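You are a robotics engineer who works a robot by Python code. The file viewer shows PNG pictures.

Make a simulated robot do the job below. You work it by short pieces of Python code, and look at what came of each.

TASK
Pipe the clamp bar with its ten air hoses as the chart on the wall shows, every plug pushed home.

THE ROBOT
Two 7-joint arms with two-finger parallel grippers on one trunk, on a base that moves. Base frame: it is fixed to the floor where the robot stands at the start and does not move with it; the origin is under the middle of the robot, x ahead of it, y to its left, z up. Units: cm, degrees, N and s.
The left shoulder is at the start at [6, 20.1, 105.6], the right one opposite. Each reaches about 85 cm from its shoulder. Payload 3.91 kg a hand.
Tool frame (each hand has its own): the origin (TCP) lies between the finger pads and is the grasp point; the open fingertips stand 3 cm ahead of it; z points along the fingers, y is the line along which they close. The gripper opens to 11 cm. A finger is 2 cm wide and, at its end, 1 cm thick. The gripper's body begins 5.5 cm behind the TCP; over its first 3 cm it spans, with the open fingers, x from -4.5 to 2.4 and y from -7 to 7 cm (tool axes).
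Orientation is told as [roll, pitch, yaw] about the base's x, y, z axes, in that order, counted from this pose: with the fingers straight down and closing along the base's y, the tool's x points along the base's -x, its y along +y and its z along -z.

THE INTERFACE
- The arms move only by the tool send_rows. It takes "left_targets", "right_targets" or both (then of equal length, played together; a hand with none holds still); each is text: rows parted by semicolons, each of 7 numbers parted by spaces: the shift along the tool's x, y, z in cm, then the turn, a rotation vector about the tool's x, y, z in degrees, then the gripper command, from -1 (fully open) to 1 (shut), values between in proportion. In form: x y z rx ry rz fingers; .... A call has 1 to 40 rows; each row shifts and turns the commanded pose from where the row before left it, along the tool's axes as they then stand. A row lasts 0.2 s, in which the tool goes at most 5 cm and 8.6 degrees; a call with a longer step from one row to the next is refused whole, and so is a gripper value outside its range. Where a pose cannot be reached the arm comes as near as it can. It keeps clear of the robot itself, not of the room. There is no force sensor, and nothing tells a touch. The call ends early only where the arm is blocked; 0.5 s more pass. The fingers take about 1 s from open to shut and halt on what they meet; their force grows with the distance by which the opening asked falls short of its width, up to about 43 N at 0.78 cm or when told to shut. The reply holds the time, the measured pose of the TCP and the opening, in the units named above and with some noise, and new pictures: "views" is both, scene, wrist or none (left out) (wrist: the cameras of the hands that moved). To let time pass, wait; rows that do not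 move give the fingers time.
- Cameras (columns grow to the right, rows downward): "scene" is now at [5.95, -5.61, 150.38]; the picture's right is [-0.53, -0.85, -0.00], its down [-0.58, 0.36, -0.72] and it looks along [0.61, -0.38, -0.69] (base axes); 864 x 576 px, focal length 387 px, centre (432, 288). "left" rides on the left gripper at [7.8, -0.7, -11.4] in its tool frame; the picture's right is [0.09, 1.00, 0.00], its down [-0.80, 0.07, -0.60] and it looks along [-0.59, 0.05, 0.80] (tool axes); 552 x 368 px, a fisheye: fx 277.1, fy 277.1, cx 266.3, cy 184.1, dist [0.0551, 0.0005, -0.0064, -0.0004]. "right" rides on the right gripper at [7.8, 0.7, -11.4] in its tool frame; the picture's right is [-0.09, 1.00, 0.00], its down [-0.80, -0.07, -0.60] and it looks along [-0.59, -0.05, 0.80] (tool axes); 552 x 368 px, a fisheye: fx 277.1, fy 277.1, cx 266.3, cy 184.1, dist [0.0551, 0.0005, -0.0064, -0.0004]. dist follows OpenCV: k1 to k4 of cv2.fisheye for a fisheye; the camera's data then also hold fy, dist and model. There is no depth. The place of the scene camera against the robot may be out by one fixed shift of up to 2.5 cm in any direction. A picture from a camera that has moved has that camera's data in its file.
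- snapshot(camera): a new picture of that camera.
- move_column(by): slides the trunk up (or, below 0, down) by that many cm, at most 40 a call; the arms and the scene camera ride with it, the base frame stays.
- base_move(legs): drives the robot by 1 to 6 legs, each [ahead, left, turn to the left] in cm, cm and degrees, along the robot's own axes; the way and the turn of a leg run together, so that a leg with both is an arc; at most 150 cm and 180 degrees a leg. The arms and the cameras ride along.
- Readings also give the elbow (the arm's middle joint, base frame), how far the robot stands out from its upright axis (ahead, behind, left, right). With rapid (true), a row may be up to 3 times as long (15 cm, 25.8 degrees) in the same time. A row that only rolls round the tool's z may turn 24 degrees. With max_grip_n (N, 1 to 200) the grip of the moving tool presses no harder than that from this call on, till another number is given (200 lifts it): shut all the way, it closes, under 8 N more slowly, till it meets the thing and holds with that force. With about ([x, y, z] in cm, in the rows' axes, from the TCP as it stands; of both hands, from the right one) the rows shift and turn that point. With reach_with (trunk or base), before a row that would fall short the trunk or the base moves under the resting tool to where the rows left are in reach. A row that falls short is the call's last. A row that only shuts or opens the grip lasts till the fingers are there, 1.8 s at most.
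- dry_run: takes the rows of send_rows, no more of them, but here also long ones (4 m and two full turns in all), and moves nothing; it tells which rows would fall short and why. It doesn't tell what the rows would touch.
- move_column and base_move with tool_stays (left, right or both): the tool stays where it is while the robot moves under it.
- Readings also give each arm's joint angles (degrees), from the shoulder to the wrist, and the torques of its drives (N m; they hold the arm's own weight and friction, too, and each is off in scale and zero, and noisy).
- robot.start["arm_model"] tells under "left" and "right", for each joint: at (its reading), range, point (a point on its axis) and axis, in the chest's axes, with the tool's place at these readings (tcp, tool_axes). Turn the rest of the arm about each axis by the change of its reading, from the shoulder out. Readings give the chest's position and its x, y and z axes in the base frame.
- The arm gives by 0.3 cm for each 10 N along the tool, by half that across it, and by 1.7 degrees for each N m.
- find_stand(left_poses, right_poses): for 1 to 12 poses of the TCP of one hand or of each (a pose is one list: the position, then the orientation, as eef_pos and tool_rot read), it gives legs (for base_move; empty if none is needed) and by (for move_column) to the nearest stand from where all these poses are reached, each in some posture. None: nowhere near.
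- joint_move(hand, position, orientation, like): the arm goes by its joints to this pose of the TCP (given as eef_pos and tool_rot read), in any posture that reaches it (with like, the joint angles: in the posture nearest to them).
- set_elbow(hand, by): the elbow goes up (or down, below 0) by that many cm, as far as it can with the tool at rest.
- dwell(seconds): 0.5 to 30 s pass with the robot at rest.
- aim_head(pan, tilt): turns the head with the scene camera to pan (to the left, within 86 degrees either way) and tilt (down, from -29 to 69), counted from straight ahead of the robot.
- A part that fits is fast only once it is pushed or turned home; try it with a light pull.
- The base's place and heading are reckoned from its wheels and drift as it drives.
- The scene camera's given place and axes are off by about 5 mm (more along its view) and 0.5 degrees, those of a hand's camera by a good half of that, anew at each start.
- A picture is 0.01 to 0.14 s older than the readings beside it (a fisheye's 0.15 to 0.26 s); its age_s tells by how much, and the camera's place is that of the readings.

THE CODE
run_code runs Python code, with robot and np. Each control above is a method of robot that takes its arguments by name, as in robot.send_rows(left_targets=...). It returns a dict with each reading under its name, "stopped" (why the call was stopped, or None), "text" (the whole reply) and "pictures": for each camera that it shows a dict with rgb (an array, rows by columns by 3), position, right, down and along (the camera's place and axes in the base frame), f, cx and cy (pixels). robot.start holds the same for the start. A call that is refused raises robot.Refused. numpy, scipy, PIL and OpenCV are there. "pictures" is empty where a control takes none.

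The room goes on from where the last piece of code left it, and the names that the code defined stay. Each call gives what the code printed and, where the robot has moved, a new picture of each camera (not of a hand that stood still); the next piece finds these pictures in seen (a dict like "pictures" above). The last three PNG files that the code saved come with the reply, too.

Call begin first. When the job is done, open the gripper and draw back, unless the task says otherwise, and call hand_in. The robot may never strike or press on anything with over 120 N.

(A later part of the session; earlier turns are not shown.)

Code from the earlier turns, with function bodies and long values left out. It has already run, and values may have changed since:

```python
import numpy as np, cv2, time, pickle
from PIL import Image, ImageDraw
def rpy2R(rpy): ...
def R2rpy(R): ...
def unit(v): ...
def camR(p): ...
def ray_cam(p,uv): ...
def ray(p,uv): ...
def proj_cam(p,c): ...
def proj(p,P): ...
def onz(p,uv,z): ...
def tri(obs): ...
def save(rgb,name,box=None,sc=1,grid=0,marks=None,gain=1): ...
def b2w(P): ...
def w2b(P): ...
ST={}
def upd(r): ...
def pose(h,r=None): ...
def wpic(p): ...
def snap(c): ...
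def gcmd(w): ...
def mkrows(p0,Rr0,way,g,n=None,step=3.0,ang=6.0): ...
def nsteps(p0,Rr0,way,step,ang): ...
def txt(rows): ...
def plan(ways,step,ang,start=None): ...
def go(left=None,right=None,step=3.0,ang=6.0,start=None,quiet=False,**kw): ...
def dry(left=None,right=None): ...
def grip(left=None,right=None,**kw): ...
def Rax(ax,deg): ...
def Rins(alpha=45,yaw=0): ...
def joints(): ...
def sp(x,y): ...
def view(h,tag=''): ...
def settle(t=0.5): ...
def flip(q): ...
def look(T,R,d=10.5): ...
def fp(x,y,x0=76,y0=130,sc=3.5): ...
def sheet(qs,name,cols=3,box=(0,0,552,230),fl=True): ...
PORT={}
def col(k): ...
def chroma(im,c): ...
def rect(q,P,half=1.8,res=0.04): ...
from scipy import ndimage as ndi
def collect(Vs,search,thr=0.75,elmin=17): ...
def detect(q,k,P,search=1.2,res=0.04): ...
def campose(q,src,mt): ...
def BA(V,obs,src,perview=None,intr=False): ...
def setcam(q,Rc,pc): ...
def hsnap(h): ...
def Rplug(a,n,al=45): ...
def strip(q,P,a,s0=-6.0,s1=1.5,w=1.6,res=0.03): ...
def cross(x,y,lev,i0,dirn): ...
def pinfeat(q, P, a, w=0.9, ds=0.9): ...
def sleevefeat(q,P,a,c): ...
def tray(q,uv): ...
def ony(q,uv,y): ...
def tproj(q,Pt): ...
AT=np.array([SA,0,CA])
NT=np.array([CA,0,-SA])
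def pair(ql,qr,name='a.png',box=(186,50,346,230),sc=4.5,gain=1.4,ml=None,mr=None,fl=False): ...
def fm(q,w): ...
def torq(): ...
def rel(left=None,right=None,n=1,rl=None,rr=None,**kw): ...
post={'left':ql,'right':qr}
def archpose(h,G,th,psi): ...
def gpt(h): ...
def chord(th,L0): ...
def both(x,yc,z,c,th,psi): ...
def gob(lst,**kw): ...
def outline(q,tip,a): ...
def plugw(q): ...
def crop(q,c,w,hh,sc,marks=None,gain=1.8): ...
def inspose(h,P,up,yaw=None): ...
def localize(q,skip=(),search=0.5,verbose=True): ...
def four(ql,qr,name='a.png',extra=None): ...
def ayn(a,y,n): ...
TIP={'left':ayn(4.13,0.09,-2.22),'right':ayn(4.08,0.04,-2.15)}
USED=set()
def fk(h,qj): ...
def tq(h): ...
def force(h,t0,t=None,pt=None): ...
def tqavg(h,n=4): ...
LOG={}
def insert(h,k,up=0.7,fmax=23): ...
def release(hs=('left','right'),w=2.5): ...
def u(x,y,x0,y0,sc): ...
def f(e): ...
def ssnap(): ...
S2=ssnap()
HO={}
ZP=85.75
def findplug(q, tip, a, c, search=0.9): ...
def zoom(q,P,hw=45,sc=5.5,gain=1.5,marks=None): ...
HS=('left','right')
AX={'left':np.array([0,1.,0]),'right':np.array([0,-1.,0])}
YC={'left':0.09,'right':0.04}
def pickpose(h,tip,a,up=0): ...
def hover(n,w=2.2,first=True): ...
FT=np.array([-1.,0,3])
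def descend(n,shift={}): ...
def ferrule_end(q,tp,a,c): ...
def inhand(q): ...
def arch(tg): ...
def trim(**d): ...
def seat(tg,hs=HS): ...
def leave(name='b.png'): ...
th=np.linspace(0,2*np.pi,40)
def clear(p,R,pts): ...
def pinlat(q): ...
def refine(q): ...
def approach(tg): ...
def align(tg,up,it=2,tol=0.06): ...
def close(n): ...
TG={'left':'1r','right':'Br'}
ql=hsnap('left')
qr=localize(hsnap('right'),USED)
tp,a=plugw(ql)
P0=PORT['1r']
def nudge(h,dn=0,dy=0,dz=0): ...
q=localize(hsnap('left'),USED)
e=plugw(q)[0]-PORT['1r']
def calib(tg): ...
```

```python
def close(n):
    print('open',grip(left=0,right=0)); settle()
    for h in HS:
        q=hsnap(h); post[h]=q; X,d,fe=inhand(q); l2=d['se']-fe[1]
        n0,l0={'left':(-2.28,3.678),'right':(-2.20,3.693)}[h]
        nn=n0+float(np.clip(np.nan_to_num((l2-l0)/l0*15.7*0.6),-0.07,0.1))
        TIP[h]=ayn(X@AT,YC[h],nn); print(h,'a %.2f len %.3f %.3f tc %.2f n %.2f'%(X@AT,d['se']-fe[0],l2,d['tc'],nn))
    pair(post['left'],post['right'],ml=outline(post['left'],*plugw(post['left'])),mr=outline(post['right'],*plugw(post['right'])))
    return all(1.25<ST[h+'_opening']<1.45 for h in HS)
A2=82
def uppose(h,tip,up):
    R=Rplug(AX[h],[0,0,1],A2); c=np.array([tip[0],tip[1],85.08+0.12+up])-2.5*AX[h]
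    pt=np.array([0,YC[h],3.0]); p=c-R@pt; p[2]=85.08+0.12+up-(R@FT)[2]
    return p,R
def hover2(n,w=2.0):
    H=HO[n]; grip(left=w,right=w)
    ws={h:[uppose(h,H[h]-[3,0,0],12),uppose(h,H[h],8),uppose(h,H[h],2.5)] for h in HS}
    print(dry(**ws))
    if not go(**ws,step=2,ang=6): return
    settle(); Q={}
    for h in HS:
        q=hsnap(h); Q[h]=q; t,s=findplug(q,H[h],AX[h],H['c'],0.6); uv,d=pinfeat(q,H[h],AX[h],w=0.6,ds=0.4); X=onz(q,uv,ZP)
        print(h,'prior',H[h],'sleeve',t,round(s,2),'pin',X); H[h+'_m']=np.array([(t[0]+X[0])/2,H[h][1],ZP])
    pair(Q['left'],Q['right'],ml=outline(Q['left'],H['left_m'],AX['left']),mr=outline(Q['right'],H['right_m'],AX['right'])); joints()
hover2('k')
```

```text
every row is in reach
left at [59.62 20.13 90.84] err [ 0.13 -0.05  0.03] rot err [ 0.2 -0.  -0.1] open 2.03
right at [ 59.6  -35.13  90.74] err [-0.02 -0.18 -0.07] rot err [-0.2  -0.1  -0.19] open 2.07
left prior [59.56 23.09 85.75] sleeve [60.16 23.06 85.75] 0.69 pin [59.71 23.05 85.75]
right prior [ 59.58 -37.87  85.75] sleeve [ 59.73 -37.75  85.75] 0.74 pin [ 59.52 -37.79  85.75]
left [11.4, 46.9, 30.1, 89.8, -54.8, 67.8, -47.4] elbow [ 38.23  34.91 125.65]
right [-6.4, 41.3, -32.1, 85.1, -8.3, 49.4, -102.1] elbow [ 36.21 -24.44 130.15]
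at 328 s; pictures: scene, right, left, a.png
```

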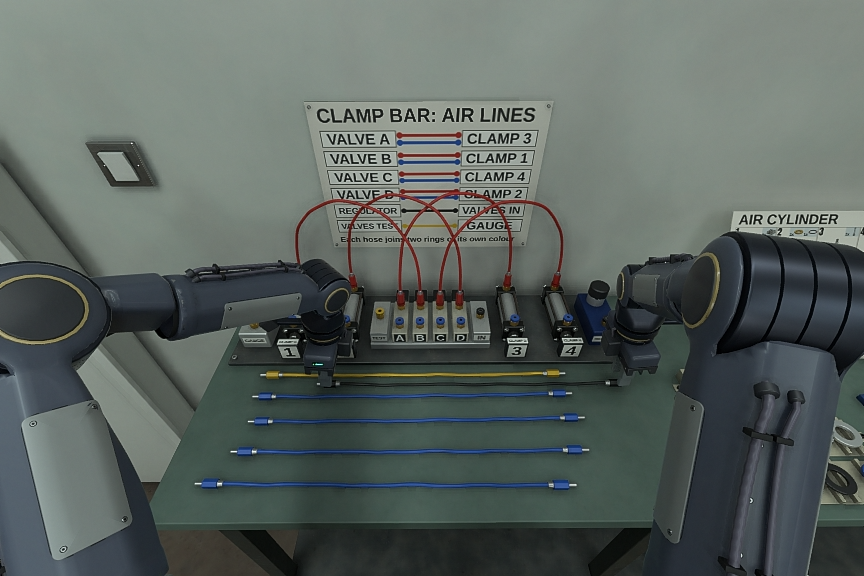

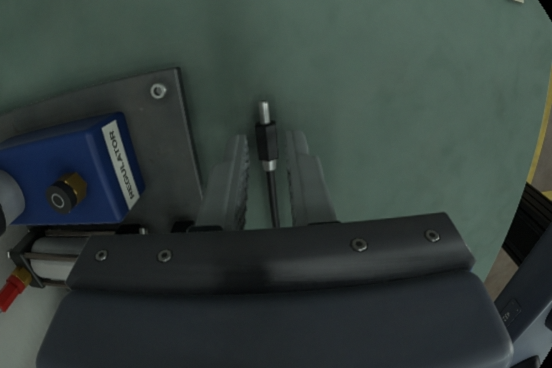

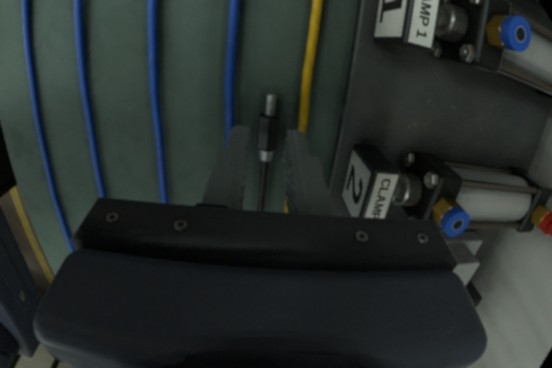

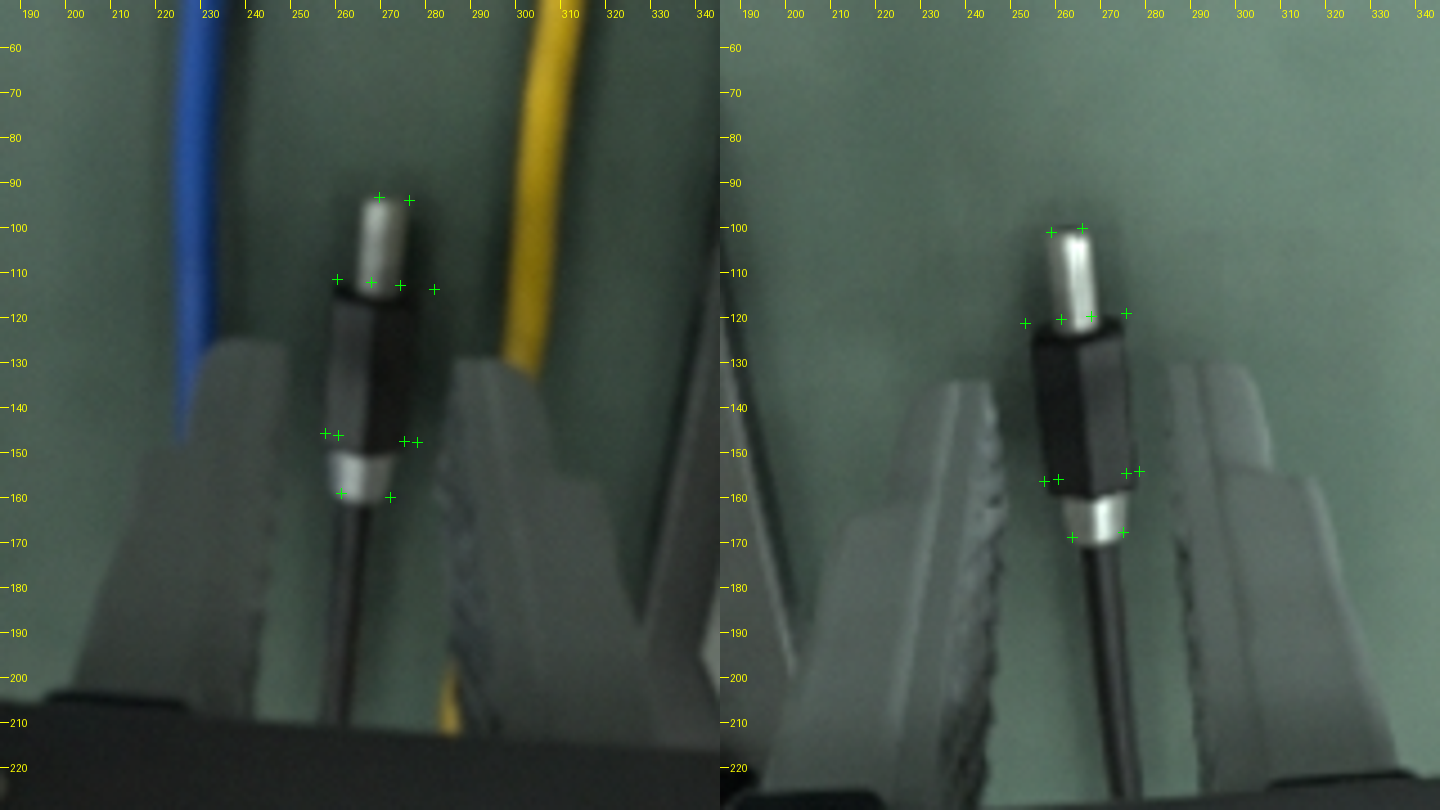

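```python
def touchdown(zstart,fth=1.5,nmax=9):
    t0={h:tq(h) for h in HS}
    rel(**{h:[0,0,zstart[h]-pose(h)[0][2]] for h in HS},n=2)
    todo=set(HS); Fz={}
    for i in range(nmax):
        for h in list(todo):
            Fz[h]=force(h,t0[h],pt=FT)[2]
            if Fz[h]>fth: todo.discard(h); print(h,'touch',round(Fz[h],1),'z',round(pose(h)[0][2],2))
        if not todo: break
        rel(**{h:[0,0,-0.1] for h in todo})
    rel(**{h:[0,0,min(0.25,max(0,Fz[h])*0.045+0.03)] for h in HS}); settle(); return not todo
def relocate(n,xn,shift={},dy=0):
    H=HO[n]
    go(**{h:uppose(h,H[h+'_m'],0.75) for h in HS},step=1,quiet=True)
    go(**{h:uppose(h,H[h+'_m']+[shift.get(h,0),0,0],0.7) for h in HS},step=1); settle()
    go(**{h:uppose(h,H[h+'_m']+[shift.get(h,0),0,0],0.1) for h in HS},step=0.5)
    print(grip(left=0,right=0)); settle(); pair(hsnap('left'),hsnap('right'),'b.png')
    if not all(1.25<ST[h+'_opening']<1.45 for h in HS): return False
    P={h:pose(h) for h in HS}
    def at(h,x,up,sl,dy): 
        p,R=P[h]; return (np.array([p[0] if x is None else x,p[1]+dy,p[2]+up])-sl*AX[h],R)
    go(**{h:[at(h,None,3,0.1,0),at(h,None,8,0.2,0)] for h in HS},step=1.5,quiet=True); settle(); save(ssnap(),'c.png',(170,250,690,520),2.6)
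    go(**{h:[at(h,xn,8,0.2,dy),at(h,xn,3,0.12,dy),at(h,xn,0.5,0.03,dy),at(h,xn,0.03,0.03,dy)] for h in HS},step=1.2); settle()
    grip(left=2.1,right=2.1); settle()
    go(**{h:[at(h,xn,3,0.03,dy),at(h,xn,9,0.03,dy)] for h in HS},step=1.5,quiet=True); settle()
    for h in HS: H[h]=np.array([xn,H[h][1]+dy,ZP])
    return True
HO['k']['left_m'][0]=59.74; HO['k']['right_m'][0]=59.58
print(relocate('k',49.05,{'left':-0.2}))
```

```text
left at [59.36 20.14 88.97] err [-0.11 -0.03 -0.04] rot err [-0.3  -0.3   0.06] open 2.03
right at [ 59.77 -34.99  89.02] err [ 0.15 -0.03  0.01] rot err [ 0.3  -0.1   0.41] open 2.07
left at [59.54 20.26 88.5 ] err [0.07 0.09 0.09] rot err [ 0.3  -0.4   0.04] open 2.02
right at [ 59.6  -35.04  88.5 ] err [-0.02 -0.08  0.09] rot err [-0.2   0.5  -0.07] open 2.07
(1.27, 1.32)
left at [49.23 20.09 88.68] err [ 0.18 -0.03  0.04] rot err [-0.   -0.1  -0.01] open 1.18
right at [ 48.97 -34.84  88.65] err [-0.08  0.05  0.12] rot err [-0.  -0.  -0.1] open 1.34
True
at 343 s; pictures: scene, right, left, b.png, c.png
```

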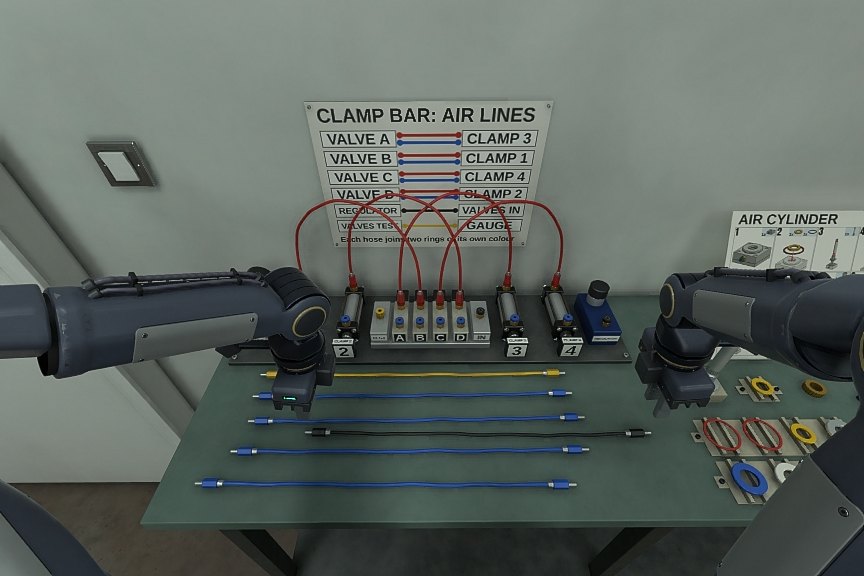

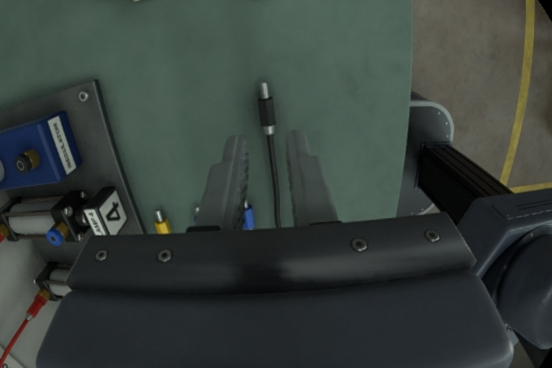

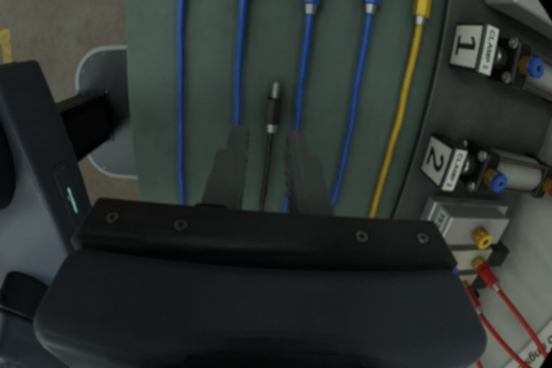

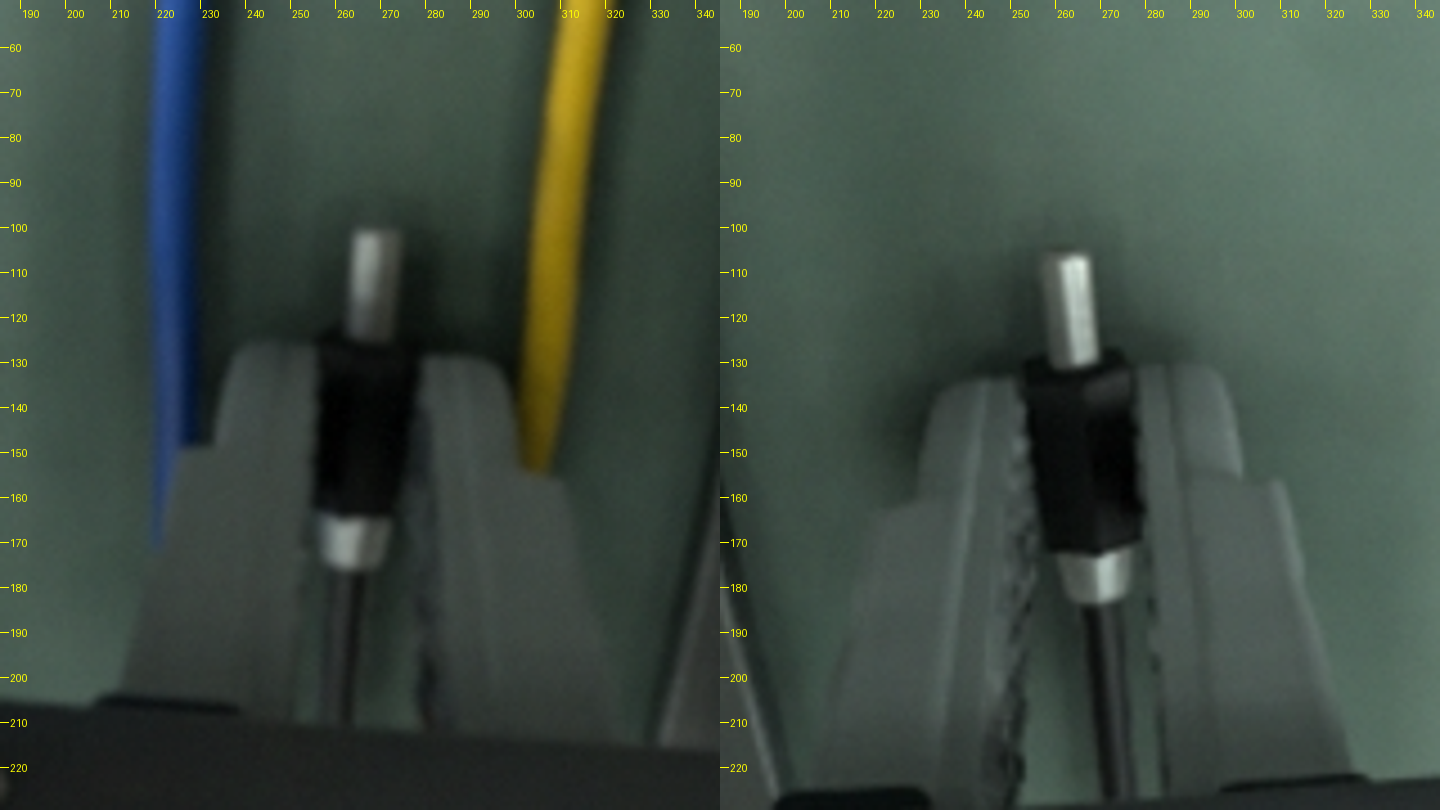

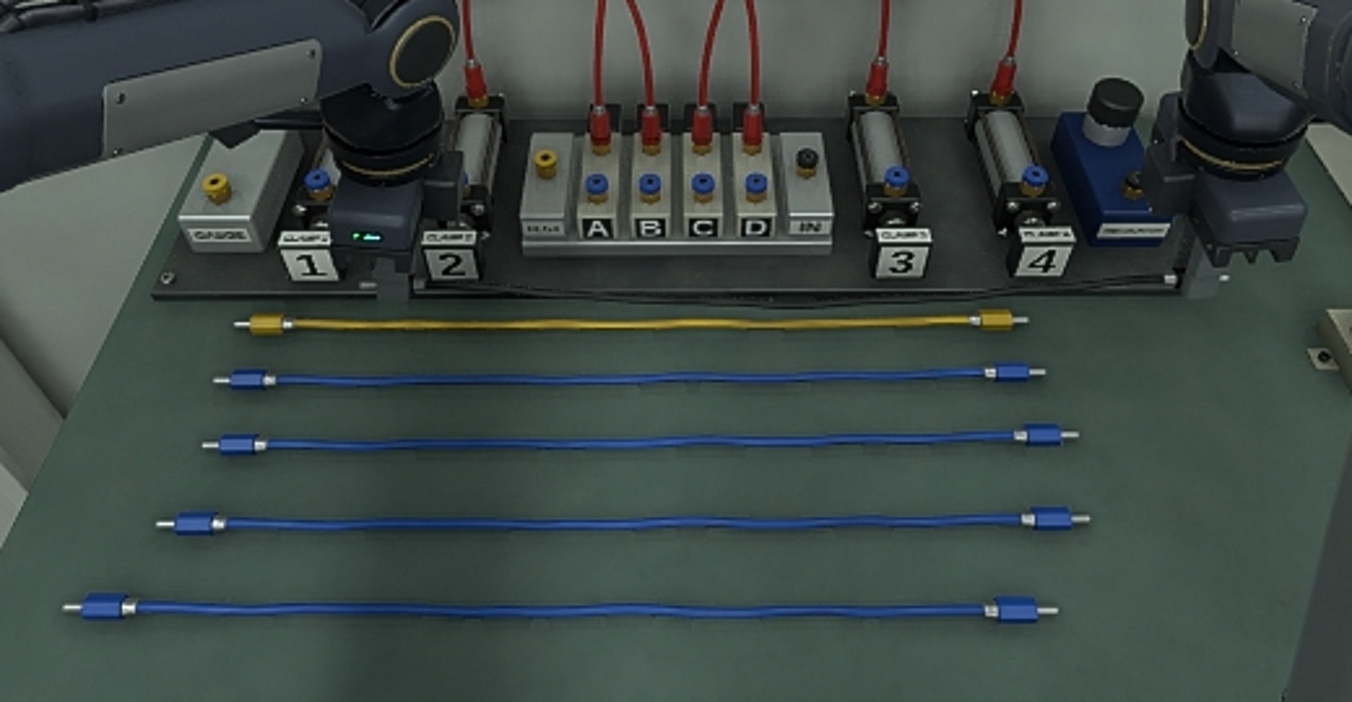

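```python
_fp=findplug
def findplug(q,tip,a,c,search=0.9):
    if c!='k': return _fp(q,tip,a,c,search)
    a=np.array(a,float); t=np.cross(a,[0,0,1.]); res=0.03
    S=np.arange(-5-search,0.5+search,res); T=np.arange(-0.6-search,0.6+search,res)
    uv=proj(q,np.array([tip[0],tip[1],ZP])+S[:,None,None]*a+T[None,:,None]*t).astype(np.float32)
    im=cv2.remap(q['rgb'],uv[...,0],uv[...,1],cv2.INTER_CUBIC).astype(np.float32)
    ch=np.log(np.minimum(im[...,0],110)+10)
    s=np.arange(-5,0.5,res); tt=np.arange(-0.6,0.6,res); SS,TT=np.meshgrid(s,tt,indexing='ij')
    Tm=((SS<-0.05)&(SS>-1.32)&(abs(TT)<0.28))*1.0+((SS<-3.76)&(SS>-4.57)&(abs(TT)<0.45))*1.0-0.6*((SS<-1.32)&(SS>-3.76))
    m=cv2.matchTemplate(ch.astype(np.float32),ndi.gaussian_filter(Tm,1.5).astype(np.float32),cv2.TM_CCOEFF_NORMED); i,j=np.unravel_index(np.argmax(m),m.shape)
    return np.array([tip[0],tip[1],ZP])+(S[i]-s[0])*a+(T[j]-tt[0])*t,float(m[i,j])
hover('k',2.0)
```

```text
left at [48.94 19.07 90.37] err [-0.04  0.1  -0.06] rot err [-0.2  -0.14 -0.14] open 2.09
right at [ 49.18 -33.85  90.41] err [ 0.09 -0.1  -0.02] rot err [0.1  0.21 0.09] open 2.05
left prior [49.05 23.09 85.75] sleeve [49.65 23.06 85.75] 0.74 pin [49.6  22.98 85.75]
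right prior [ 49.05 -37.87  85.75] sleeve [ 49.17 -38.05  85.75] 0.69 pin [ 49.18 -37.94  85.75]
left [-8.7, 52.1, 21.7, 106.3, -68.0, 89.3, -15.5] elbow [ 39.91  25.46 126.68]
right [-37.2, 50.2, -52.3, 114.7, -49.3, 37.6, -49.5] elbow [ 34.44 -10.39 131.12]
at 347 s; pictures: scene, right, left, a.png
```

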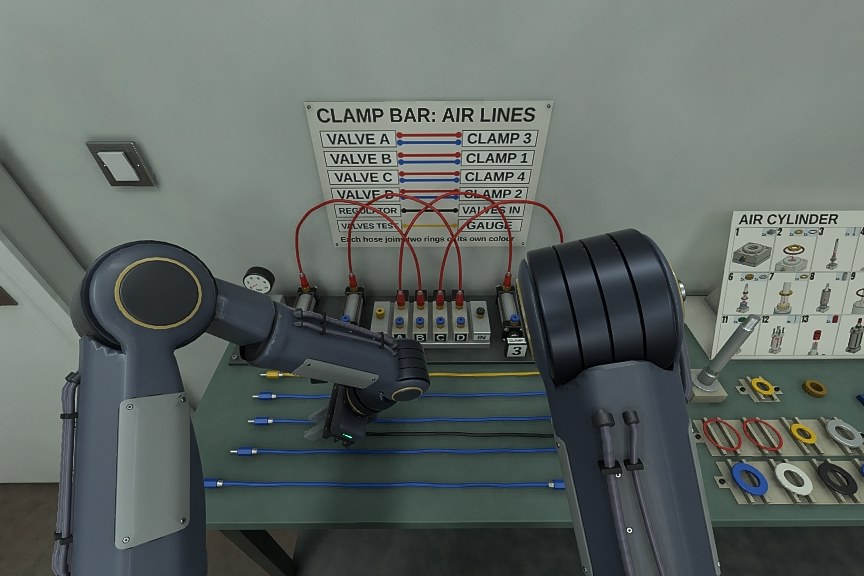

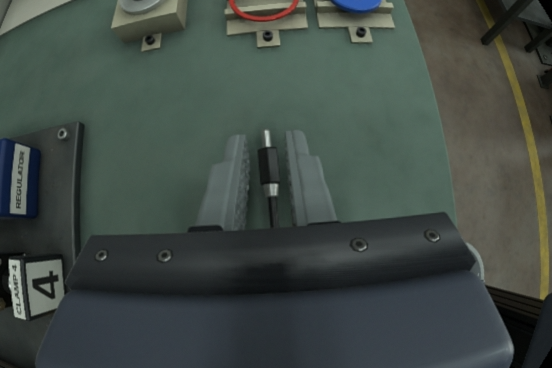

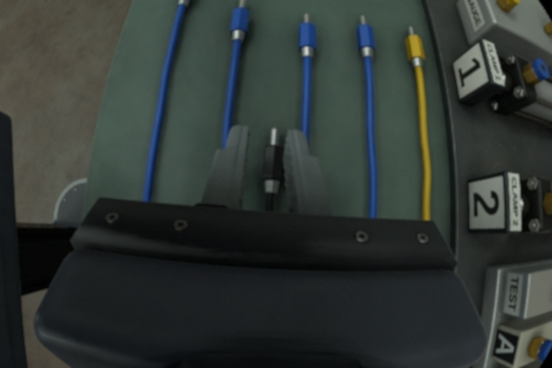

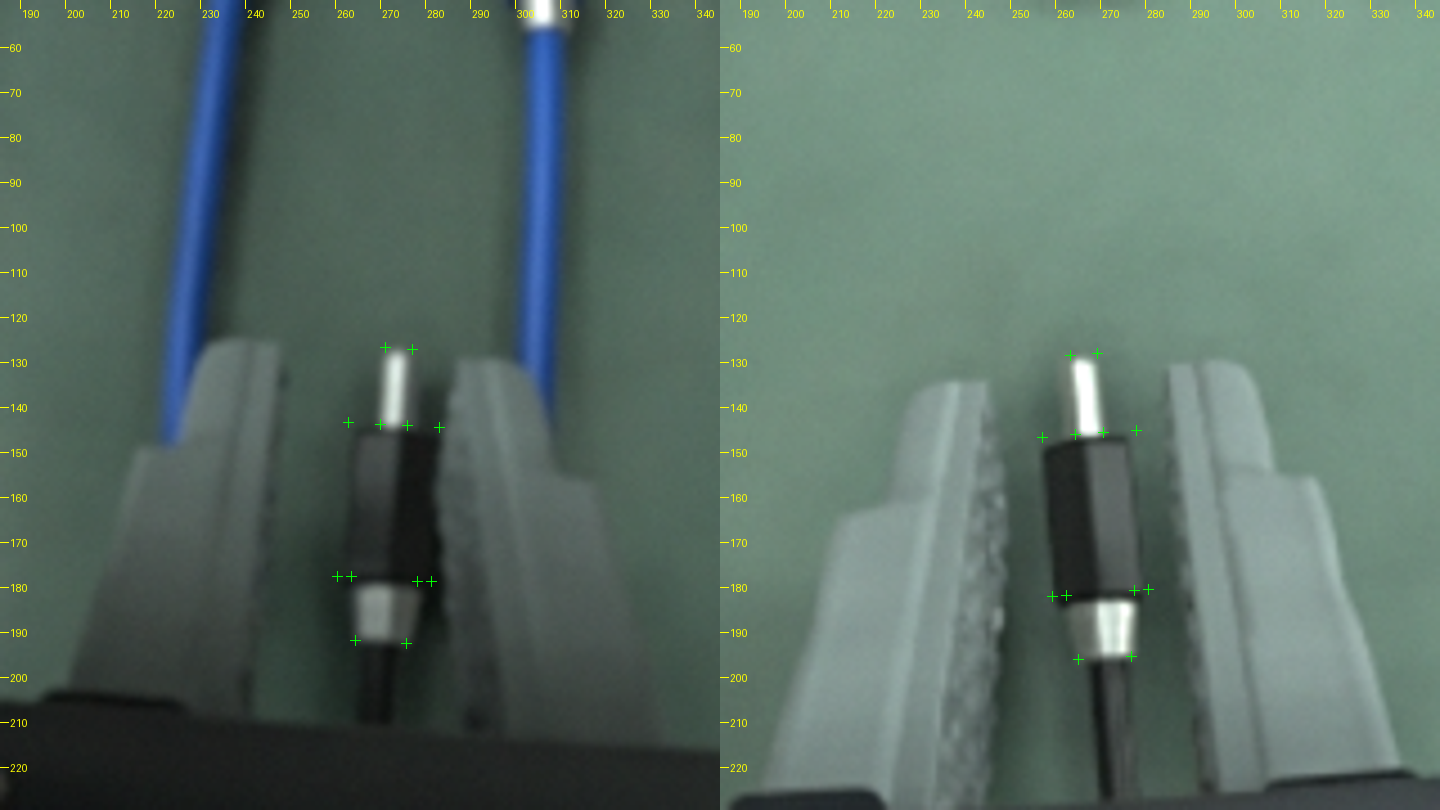

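```python
rb=onz(S2,(706,378),88.5); zs=np.arange(95,110,.25); uv=proj(S2,np.array([[rb[0],rb[1],z] for z in zs])); i=np.argmin(np.linalg.norm(uv-[750,319],axis=1)); print('rod',rb,zs[i],uv[i])
ROD=np.array([[rb[0]+1.2*np.cos(t),rb[1]+1.2*np.sin(t),z] for t in th[::5] for z in np.arange(86,zs[i]+1.5,1)])
def archways(tg):
    gl,gr=gpt('left'),gpt('right'); LH=gl[1]-gr[1]; yc=(gl[1]+gr[1])/2; x=(gl[0]+gr[0])/2
    yt=(PORT[tg['left']][1]+PORT[tg['right']][1])/2; ct=PORT[tg['left']][1]-PORT[tg['right']][1]
    first=(archpose('left',gl+[0,-0.2,3],0,0),archpose('right',gr+[0,0.2,3],0,0))
    L=lambda f,a,b:a+(b-a)*f
    lst=[first,both(x,yc,95,LH-1.0,10,0),both(L(.1,x,55),L(.05,yc,yt),98,chord(25,LH)-0.8,25,10),both(L(.3,x,55),L(.15,yc,yt),100,chord(45,LH)-1,45,25),
         both(L(.6,x,55),L(.45,yc,yt),101,chord(68,LH)-2,68,48)]
    def at(h,x,c,up,y):
        s=1 if h=='left' else -1
        return inspose(h,[x,y+s*c/2,92.2],up)
    return {h:[l[i] for l in lst]+[at(h,57,max(30,ct),6,L(.85,yc,yt)),at(h,61,ct,4,yt)] for i,h in enumerate(HS)}
def arch(tg):
    ws=archways(tg); ok=go(**ws,step=2,ang=5); settle(); joints(); print('open',ST['left_opening'],ST['right_opening']); return ok
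TG={'left':'I','right':'R'}; YAW={'left':-18,'right':8}
if descend('k',{'left':-0.3}) and close('k'):
    ws=archways(TG); print([clear(p,R,ROD).min().round(1) for p,R in ws['right']]); print(dry(**ws))
```

```text
rod [ 58.42 -51.31  88.5 ] 104.25 [751.98 320.78]
left corr [-0.29  0.05  0.  ] 0.75
right corr [-0.03 -0.03  0.  ] 0.84
right touch 1.6 z 88.06999999999998
left touch 3.5 z 87.80999999999999
{'left': (np.float64(87.86), array([ 0.48,  0.91, -1.  ])), 'right': (np.float64(88.06), array([0.07, 0.03, 0.23]))}
open (1.36, 1.34)
left a 4.17 len 4.531 3.695 tc 0.10 n -2.24
right a 4.02 len 4.430 3.640 tc -0.03 n -2.27
[np.float64(15.0), np.float64(15.0), np.float64(14.0), np.float64(13.2), np.float64(10.4), np.float64(8.8), np.float64(6.7)]
every row is in reach
at 354 s; pictures: scene, right, left, a.png
```

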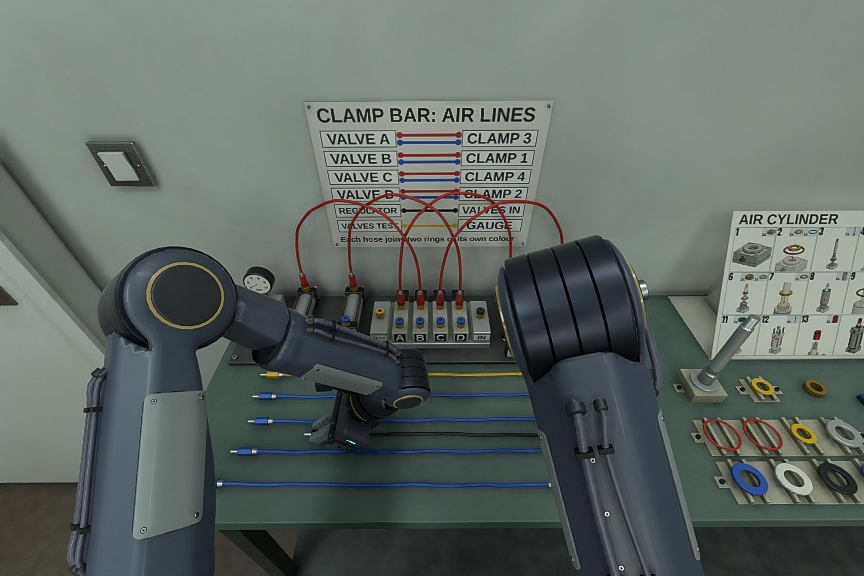

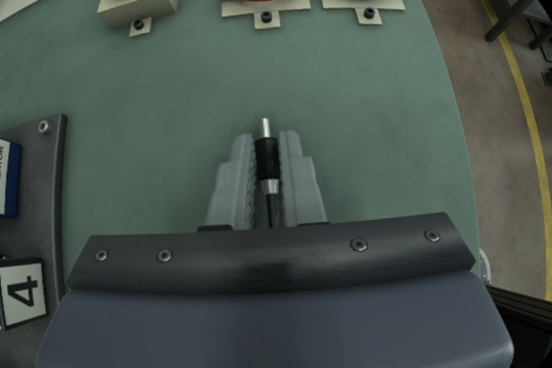

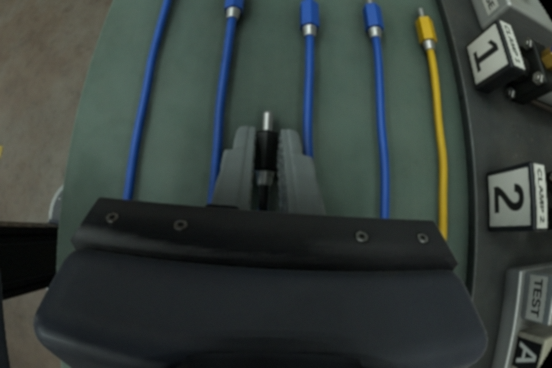

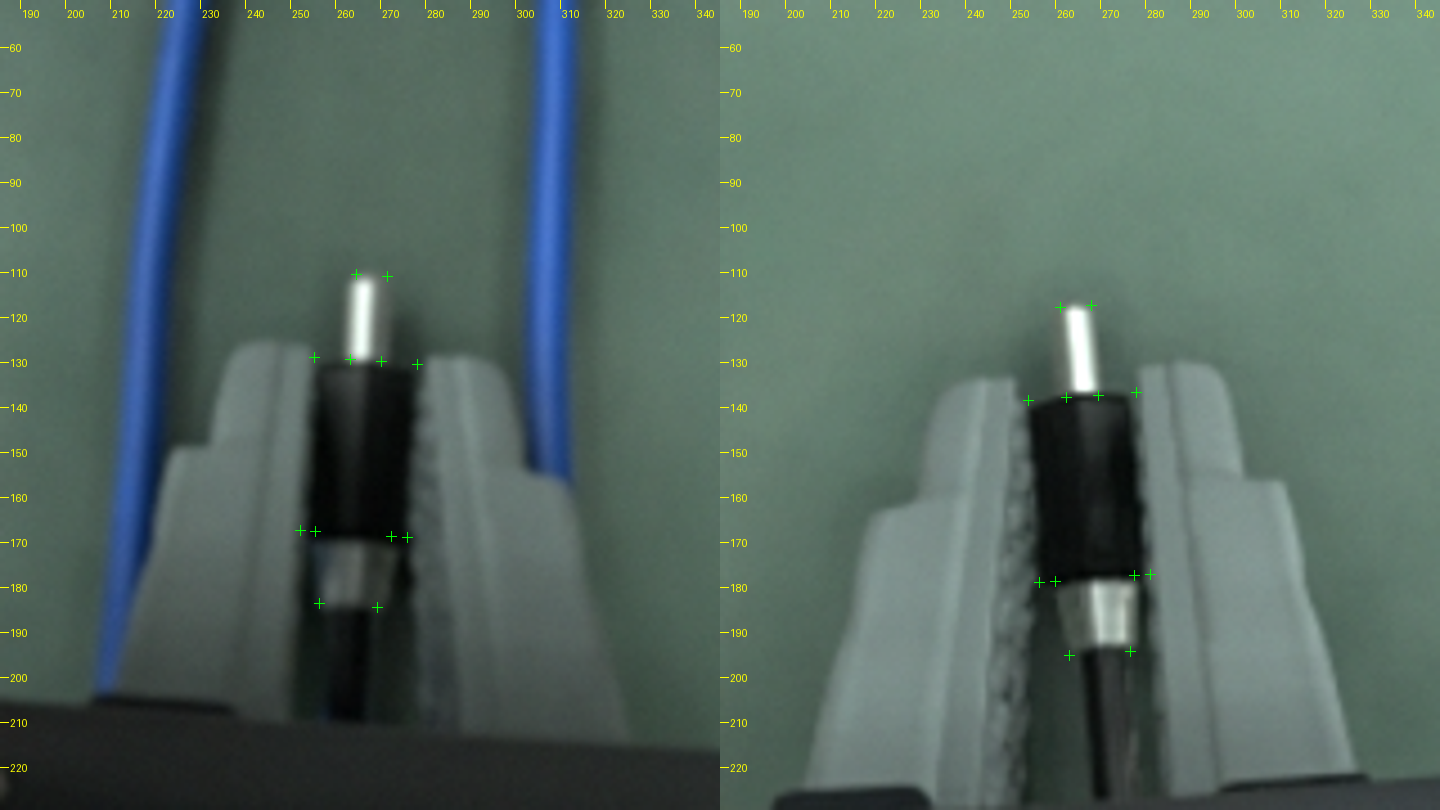

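```python
def retouch(h):
    grip(**{h:2.0}); settle(); t0=tq(h)
    for i in range(7):
        rel(**{h:[0,0,-0.1]}); F=force(h,t0,pt=FT)[2]; print(round(F,1),round(pose(h)[0][2],2),end=' | ')
        if F>2.3: break
    rel(**{h:[0,0,min(0.25,F*0.045+0.02)]}); settle(); print(pose(h)[0][2])
retouch('right')
if close('k'): arch(TG)
```

```text
1.5 88.05 | 0.7 87.94 | 1.2 87.91 | 2.8 87.91 | 87.93999999999998
open (1.36, 1.35)
left a 4.16 len 4.534 3.687 tc 0.09 n -2.26
right a 4.17 len 4.500 3.693 tc -0.06 n -2.20
left at [ 58.83  -9.28 100.22] err [-0.   -0.18 -0.14] rot err [ 0.26  0.12 -0.19] open 1.36
right at [ 58.78 -36.13 100.35] err [-0.04 -0.14 -0.02] rot err [-0.14 -0.02  0.06] open 1.35
left [-25.4, 46.5, 23.7, 98.9, -92.7, 42.4, 89.2] elbow [ 36.2   20.53 131.11]
right [-5.2, 17.0, -38.6, 109.5, 65.4, 23.9, -98.2] elbow [ 23.83 -28.29 136.42]
open 1.36 1.35
at 368 s; pictures: scene, right, left, a.png
```

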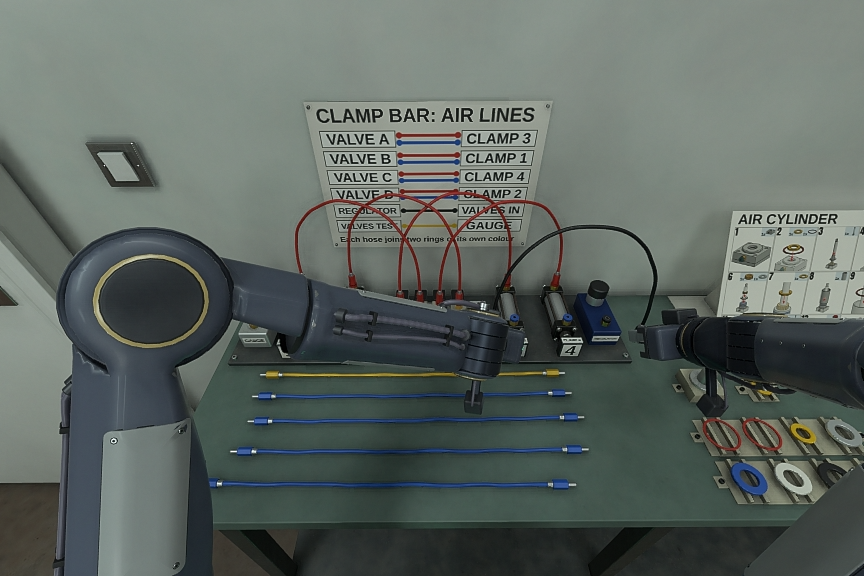

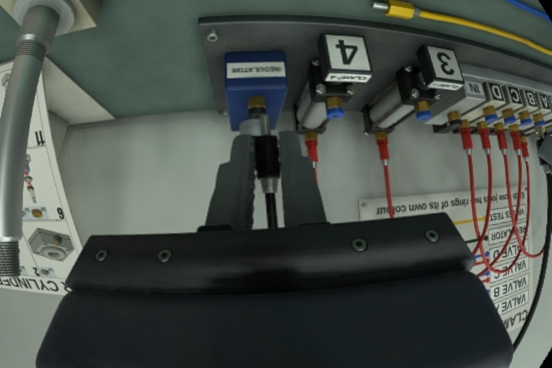

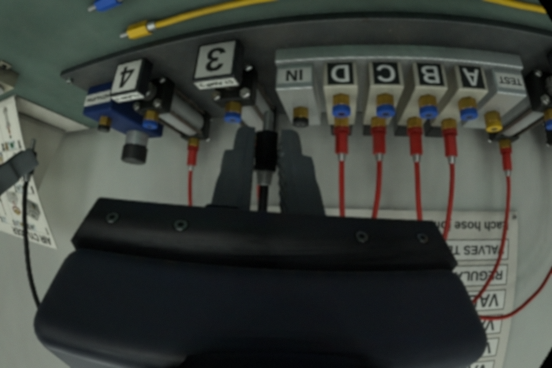

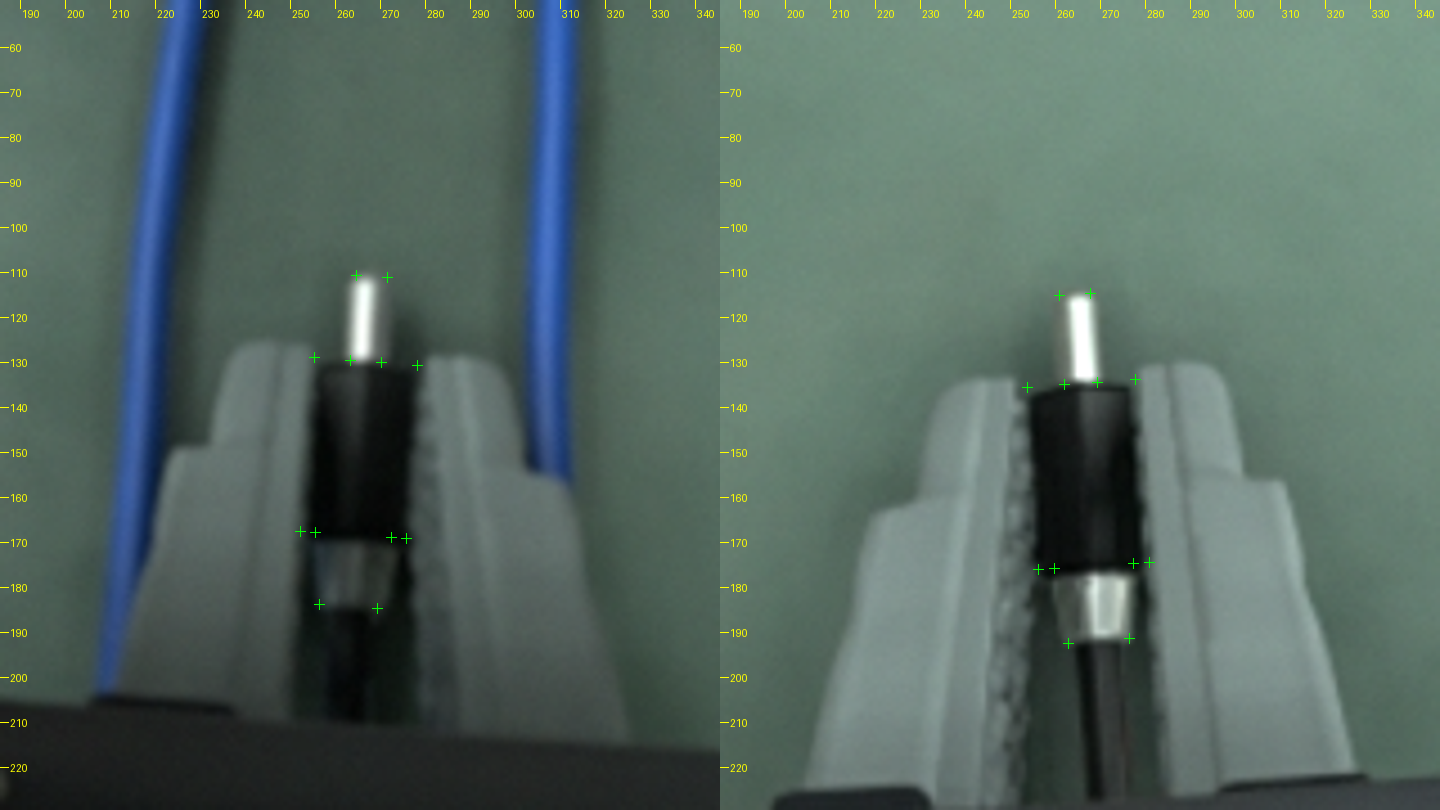

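```python
Q=approach(TG)
```

```text
left loc [-0.03 -0.13 -0.07  0.03  0.   -0.03] {'I': 0.1, 'Db': 0.0, 'Cb': 0.0, '3b': 0.1, 'Bb': 0.0}
left pin lateral -0.000 score 22.6
right loc [-0.01 -0.05  0.02  0.05 -0.01 -0.05] {'4b': 0.0, 'R': 0.0}
right pin lateral -0.010 score 33.0
left loc [ 0.1  -0.19 -0.02  0.05 -0.01 -0.03] {'Db': 0.1, 'Cb': 0.1, '3b': 0.0, 'Bb': 0.1}
right loc [ 0.04  0.09 -0.1   0.05  0.02 -0.01] {'4b': 0.1, 'R': 0.1}
left tip off [-0.01 -0.03 -0.02] axis [0.1  0.02]
right tip off [ 0.1  -0.08 -0.01] axis [-0.   -0.09]
left tip off [-0.   -0.03 -0.  ] axis [0.1  0.01]
right tip off [-0.01  0.03 -0.01] axis [ 0.04 -0.1 ]
{'left': (np.float64(0.009999999999999343), 17.261749505996704), 'right': (np.float64(-0.010000000000000675), 26.845410466194153)}
left [-19.4, 59.7, 22.3, 76.3, -88.0, 37.1, 71.0] elbow [ 41.43  19.1  124.82]
right [-1.6, 34.1, -34.4, 92.2, 69.9, 25.7, -93.3] elbow [ 32.83 -27.13 132.23]
at 374 s; pictures: scene, right, left, a.png
```

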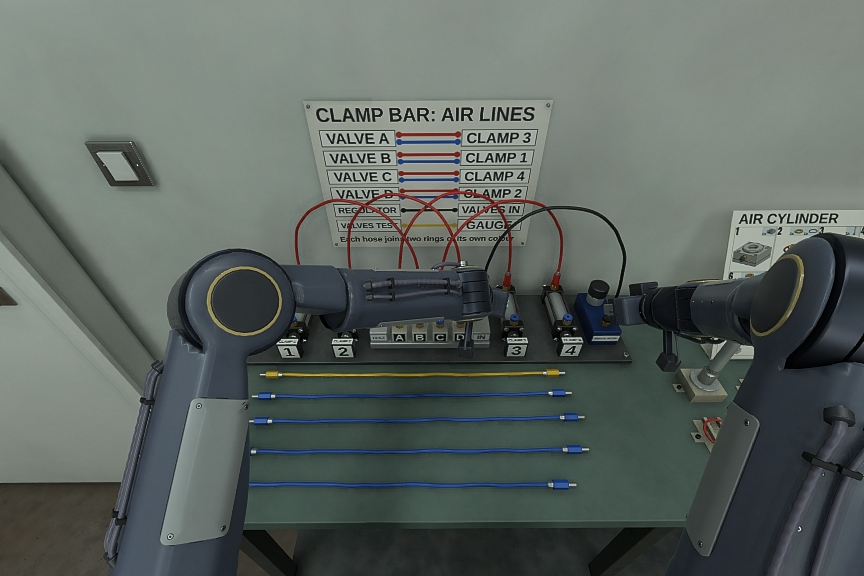

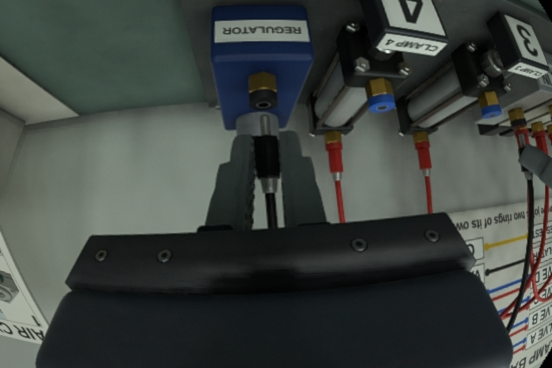

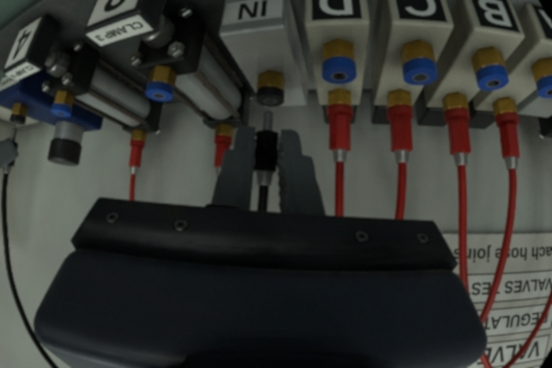

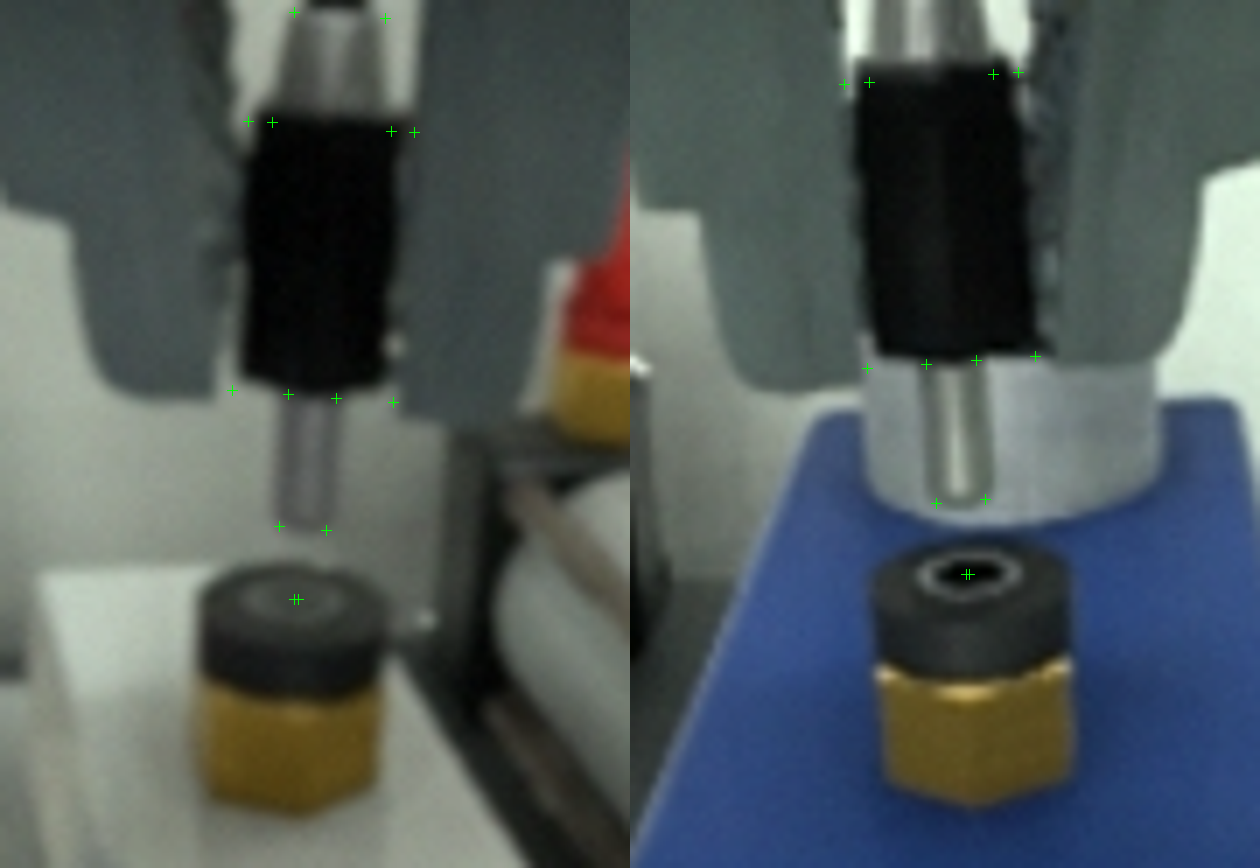

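```python
res=seat(TG)
if all(res.values()): calib(TG)
```

```text
left I push 25 N depth 1.49; pull -9 N depth 1.10 lat [-1.59  2.  ] DOUBT
0.5:0.51/0 0.8:0.75/1 1.0:1.00/2 1.2:1.06/4 1.5:1.32/3 1.8:1.50/6 2.0:1.67/9 2.2:1.77/10 2.5:1.72/13 2.8:2.14/11 3.0:2.14/13 3.2:2.16/18 3.5:2.17/22 3.8:2.19/25 2.2:2.13/3 2.0:2.07/-2 1.8:2.05/-6 1.6:1.90/-10 2.2:1.82/-2
right R push 23 N depth 1.58; pull -9 N depth 1.48 lat [-0.08 -0.14] OK
0.5:0.52/-2 0.8:0.88/-1 1.0:1.12/-1 1.2:1.18/2 1.5:1.35/4 1.8:1.63/3 2.0:1.61/7 2.2:1.72/9 2.5:2.09/7 2.8:2.25/12 3.0:2.26/15 3.2:2.27/20 3.5:2.28/23 2.1:2.23/-2 1.9:2.18/-7 2.4:2.20/2
at 394 s; pictures: scene, right, left, a.png
```

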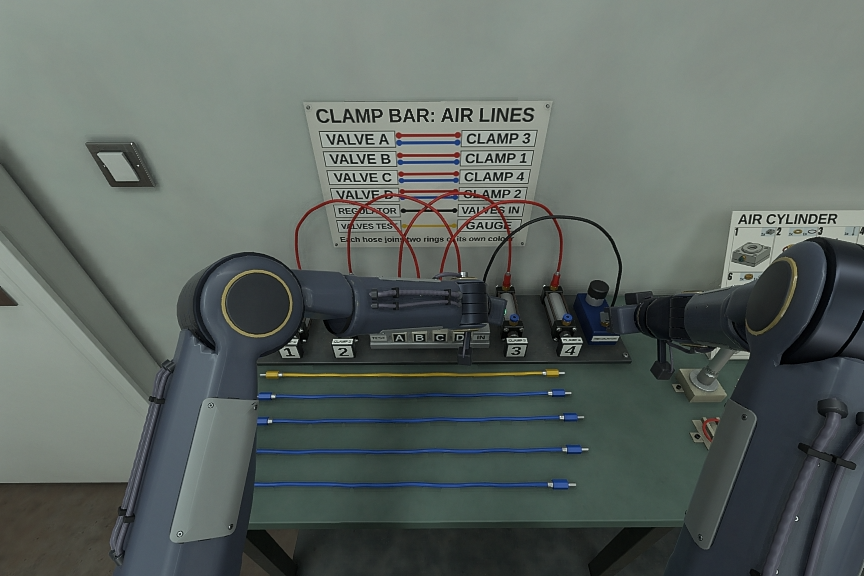

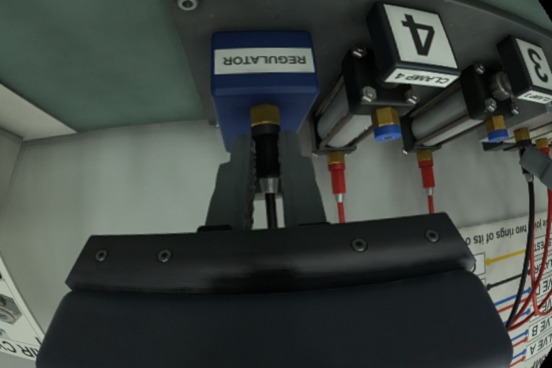

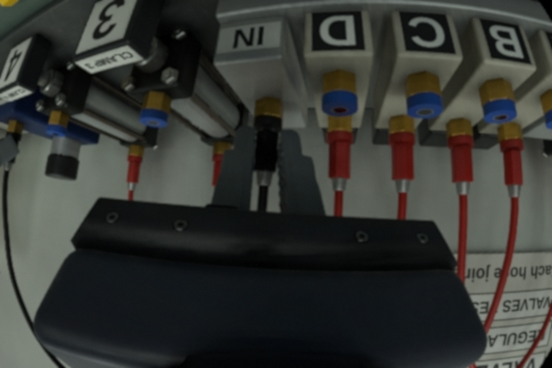

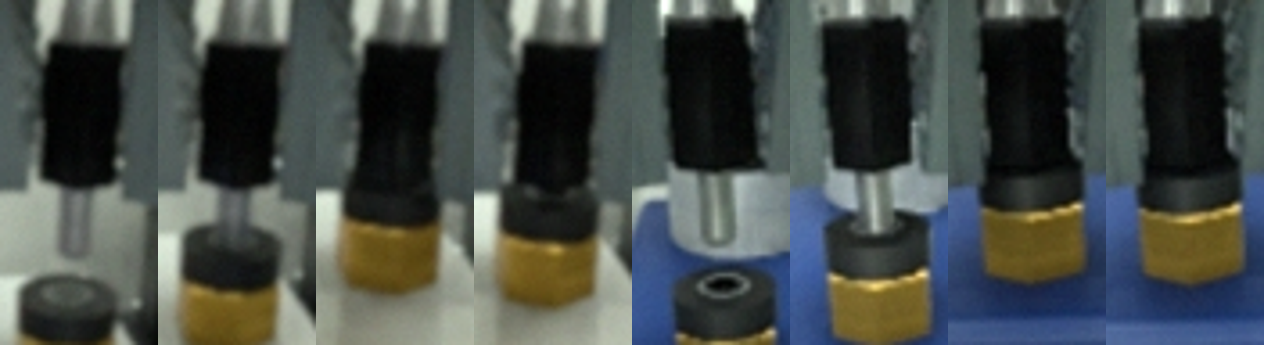

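```python
def gapmeas(h,q=None):
    q=q or hsnap(h); tp,a=plugw(q); im,S,T,t=strip(q,tp,a,-4.4,1.2,0.3,0.02)
    yb=((im[...,0]+im[...,1])/2-im[...,2]).mean(1)*(1.0); gb=(im[...,1]-im[...,2]).mean(1); g=im.min(2).mean(1)
    i=int(np.argmin(abs(S-0.35))); i=i-15+int(np.argmax(gb[i-15:i+25])); top=cross(S,gb,gb[i]*0.5,i,-1)
    j=int(np.argmin(abs(S+4.15))); sl=cross(S,g,(g[j]+g[j+30:j+40].mean())/2,j,1)
    return round(float(top-sl),3),q
h='left'; t0=LOG['I'][2]; p0=LOG['I'][3]; ims=[]
def rep(tag):
    settle(); g,q=gapmeas(h); F=force(h,t0); print(tag,'F %.1f'%F[2],'dz %.2f'%(p0[2]-pose(h)[0][2]),'len',g); ims.append(crop(q,(267,135),16,48,3.6,gain=2.4)); return F[2]
F=rep('start')
while F<23: rel(**{h:[0,0,-0.3]}); F=rep('push')
rel(**{h:[0,0,F*0.06]},n=3); F=rep('unload')
for i in range(5):
    if F<-5: break
    rel(**{h:[0,0,0.13]}); F=rep('pull')
rel(**{h:[0,0,F*0.06]}); F=rep('unload')
Image.fromarray(np.hstack(ims)).save('a.png')
```

```text
start F 3.3 dz 1.91 len 3.478
push F 7.2 dz 1.92 len 3.485
push F 9.3 dz 2.25 len 3.205
push F 13.6 dz 2.26 len 3.187
push F 19.3 dz 2.28 len 3.191
push F 22.6 dz 2.16 len 3.182
push F 26.4 dz 2.18 len 3.191
unload F 2.5 dz 2.23 len 3.221
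pull F 1.1 dz 2.22 len 3.22
pull F -0.5 dz 2.22 len 3.216
pull F -3.6 dz 2.21 len 3.238
pull F -5.0 dz 2.20 len 3.24
unload F -0.4 dz 2.21 len 3.234
at 406 s; pictures: scene, a.png
```

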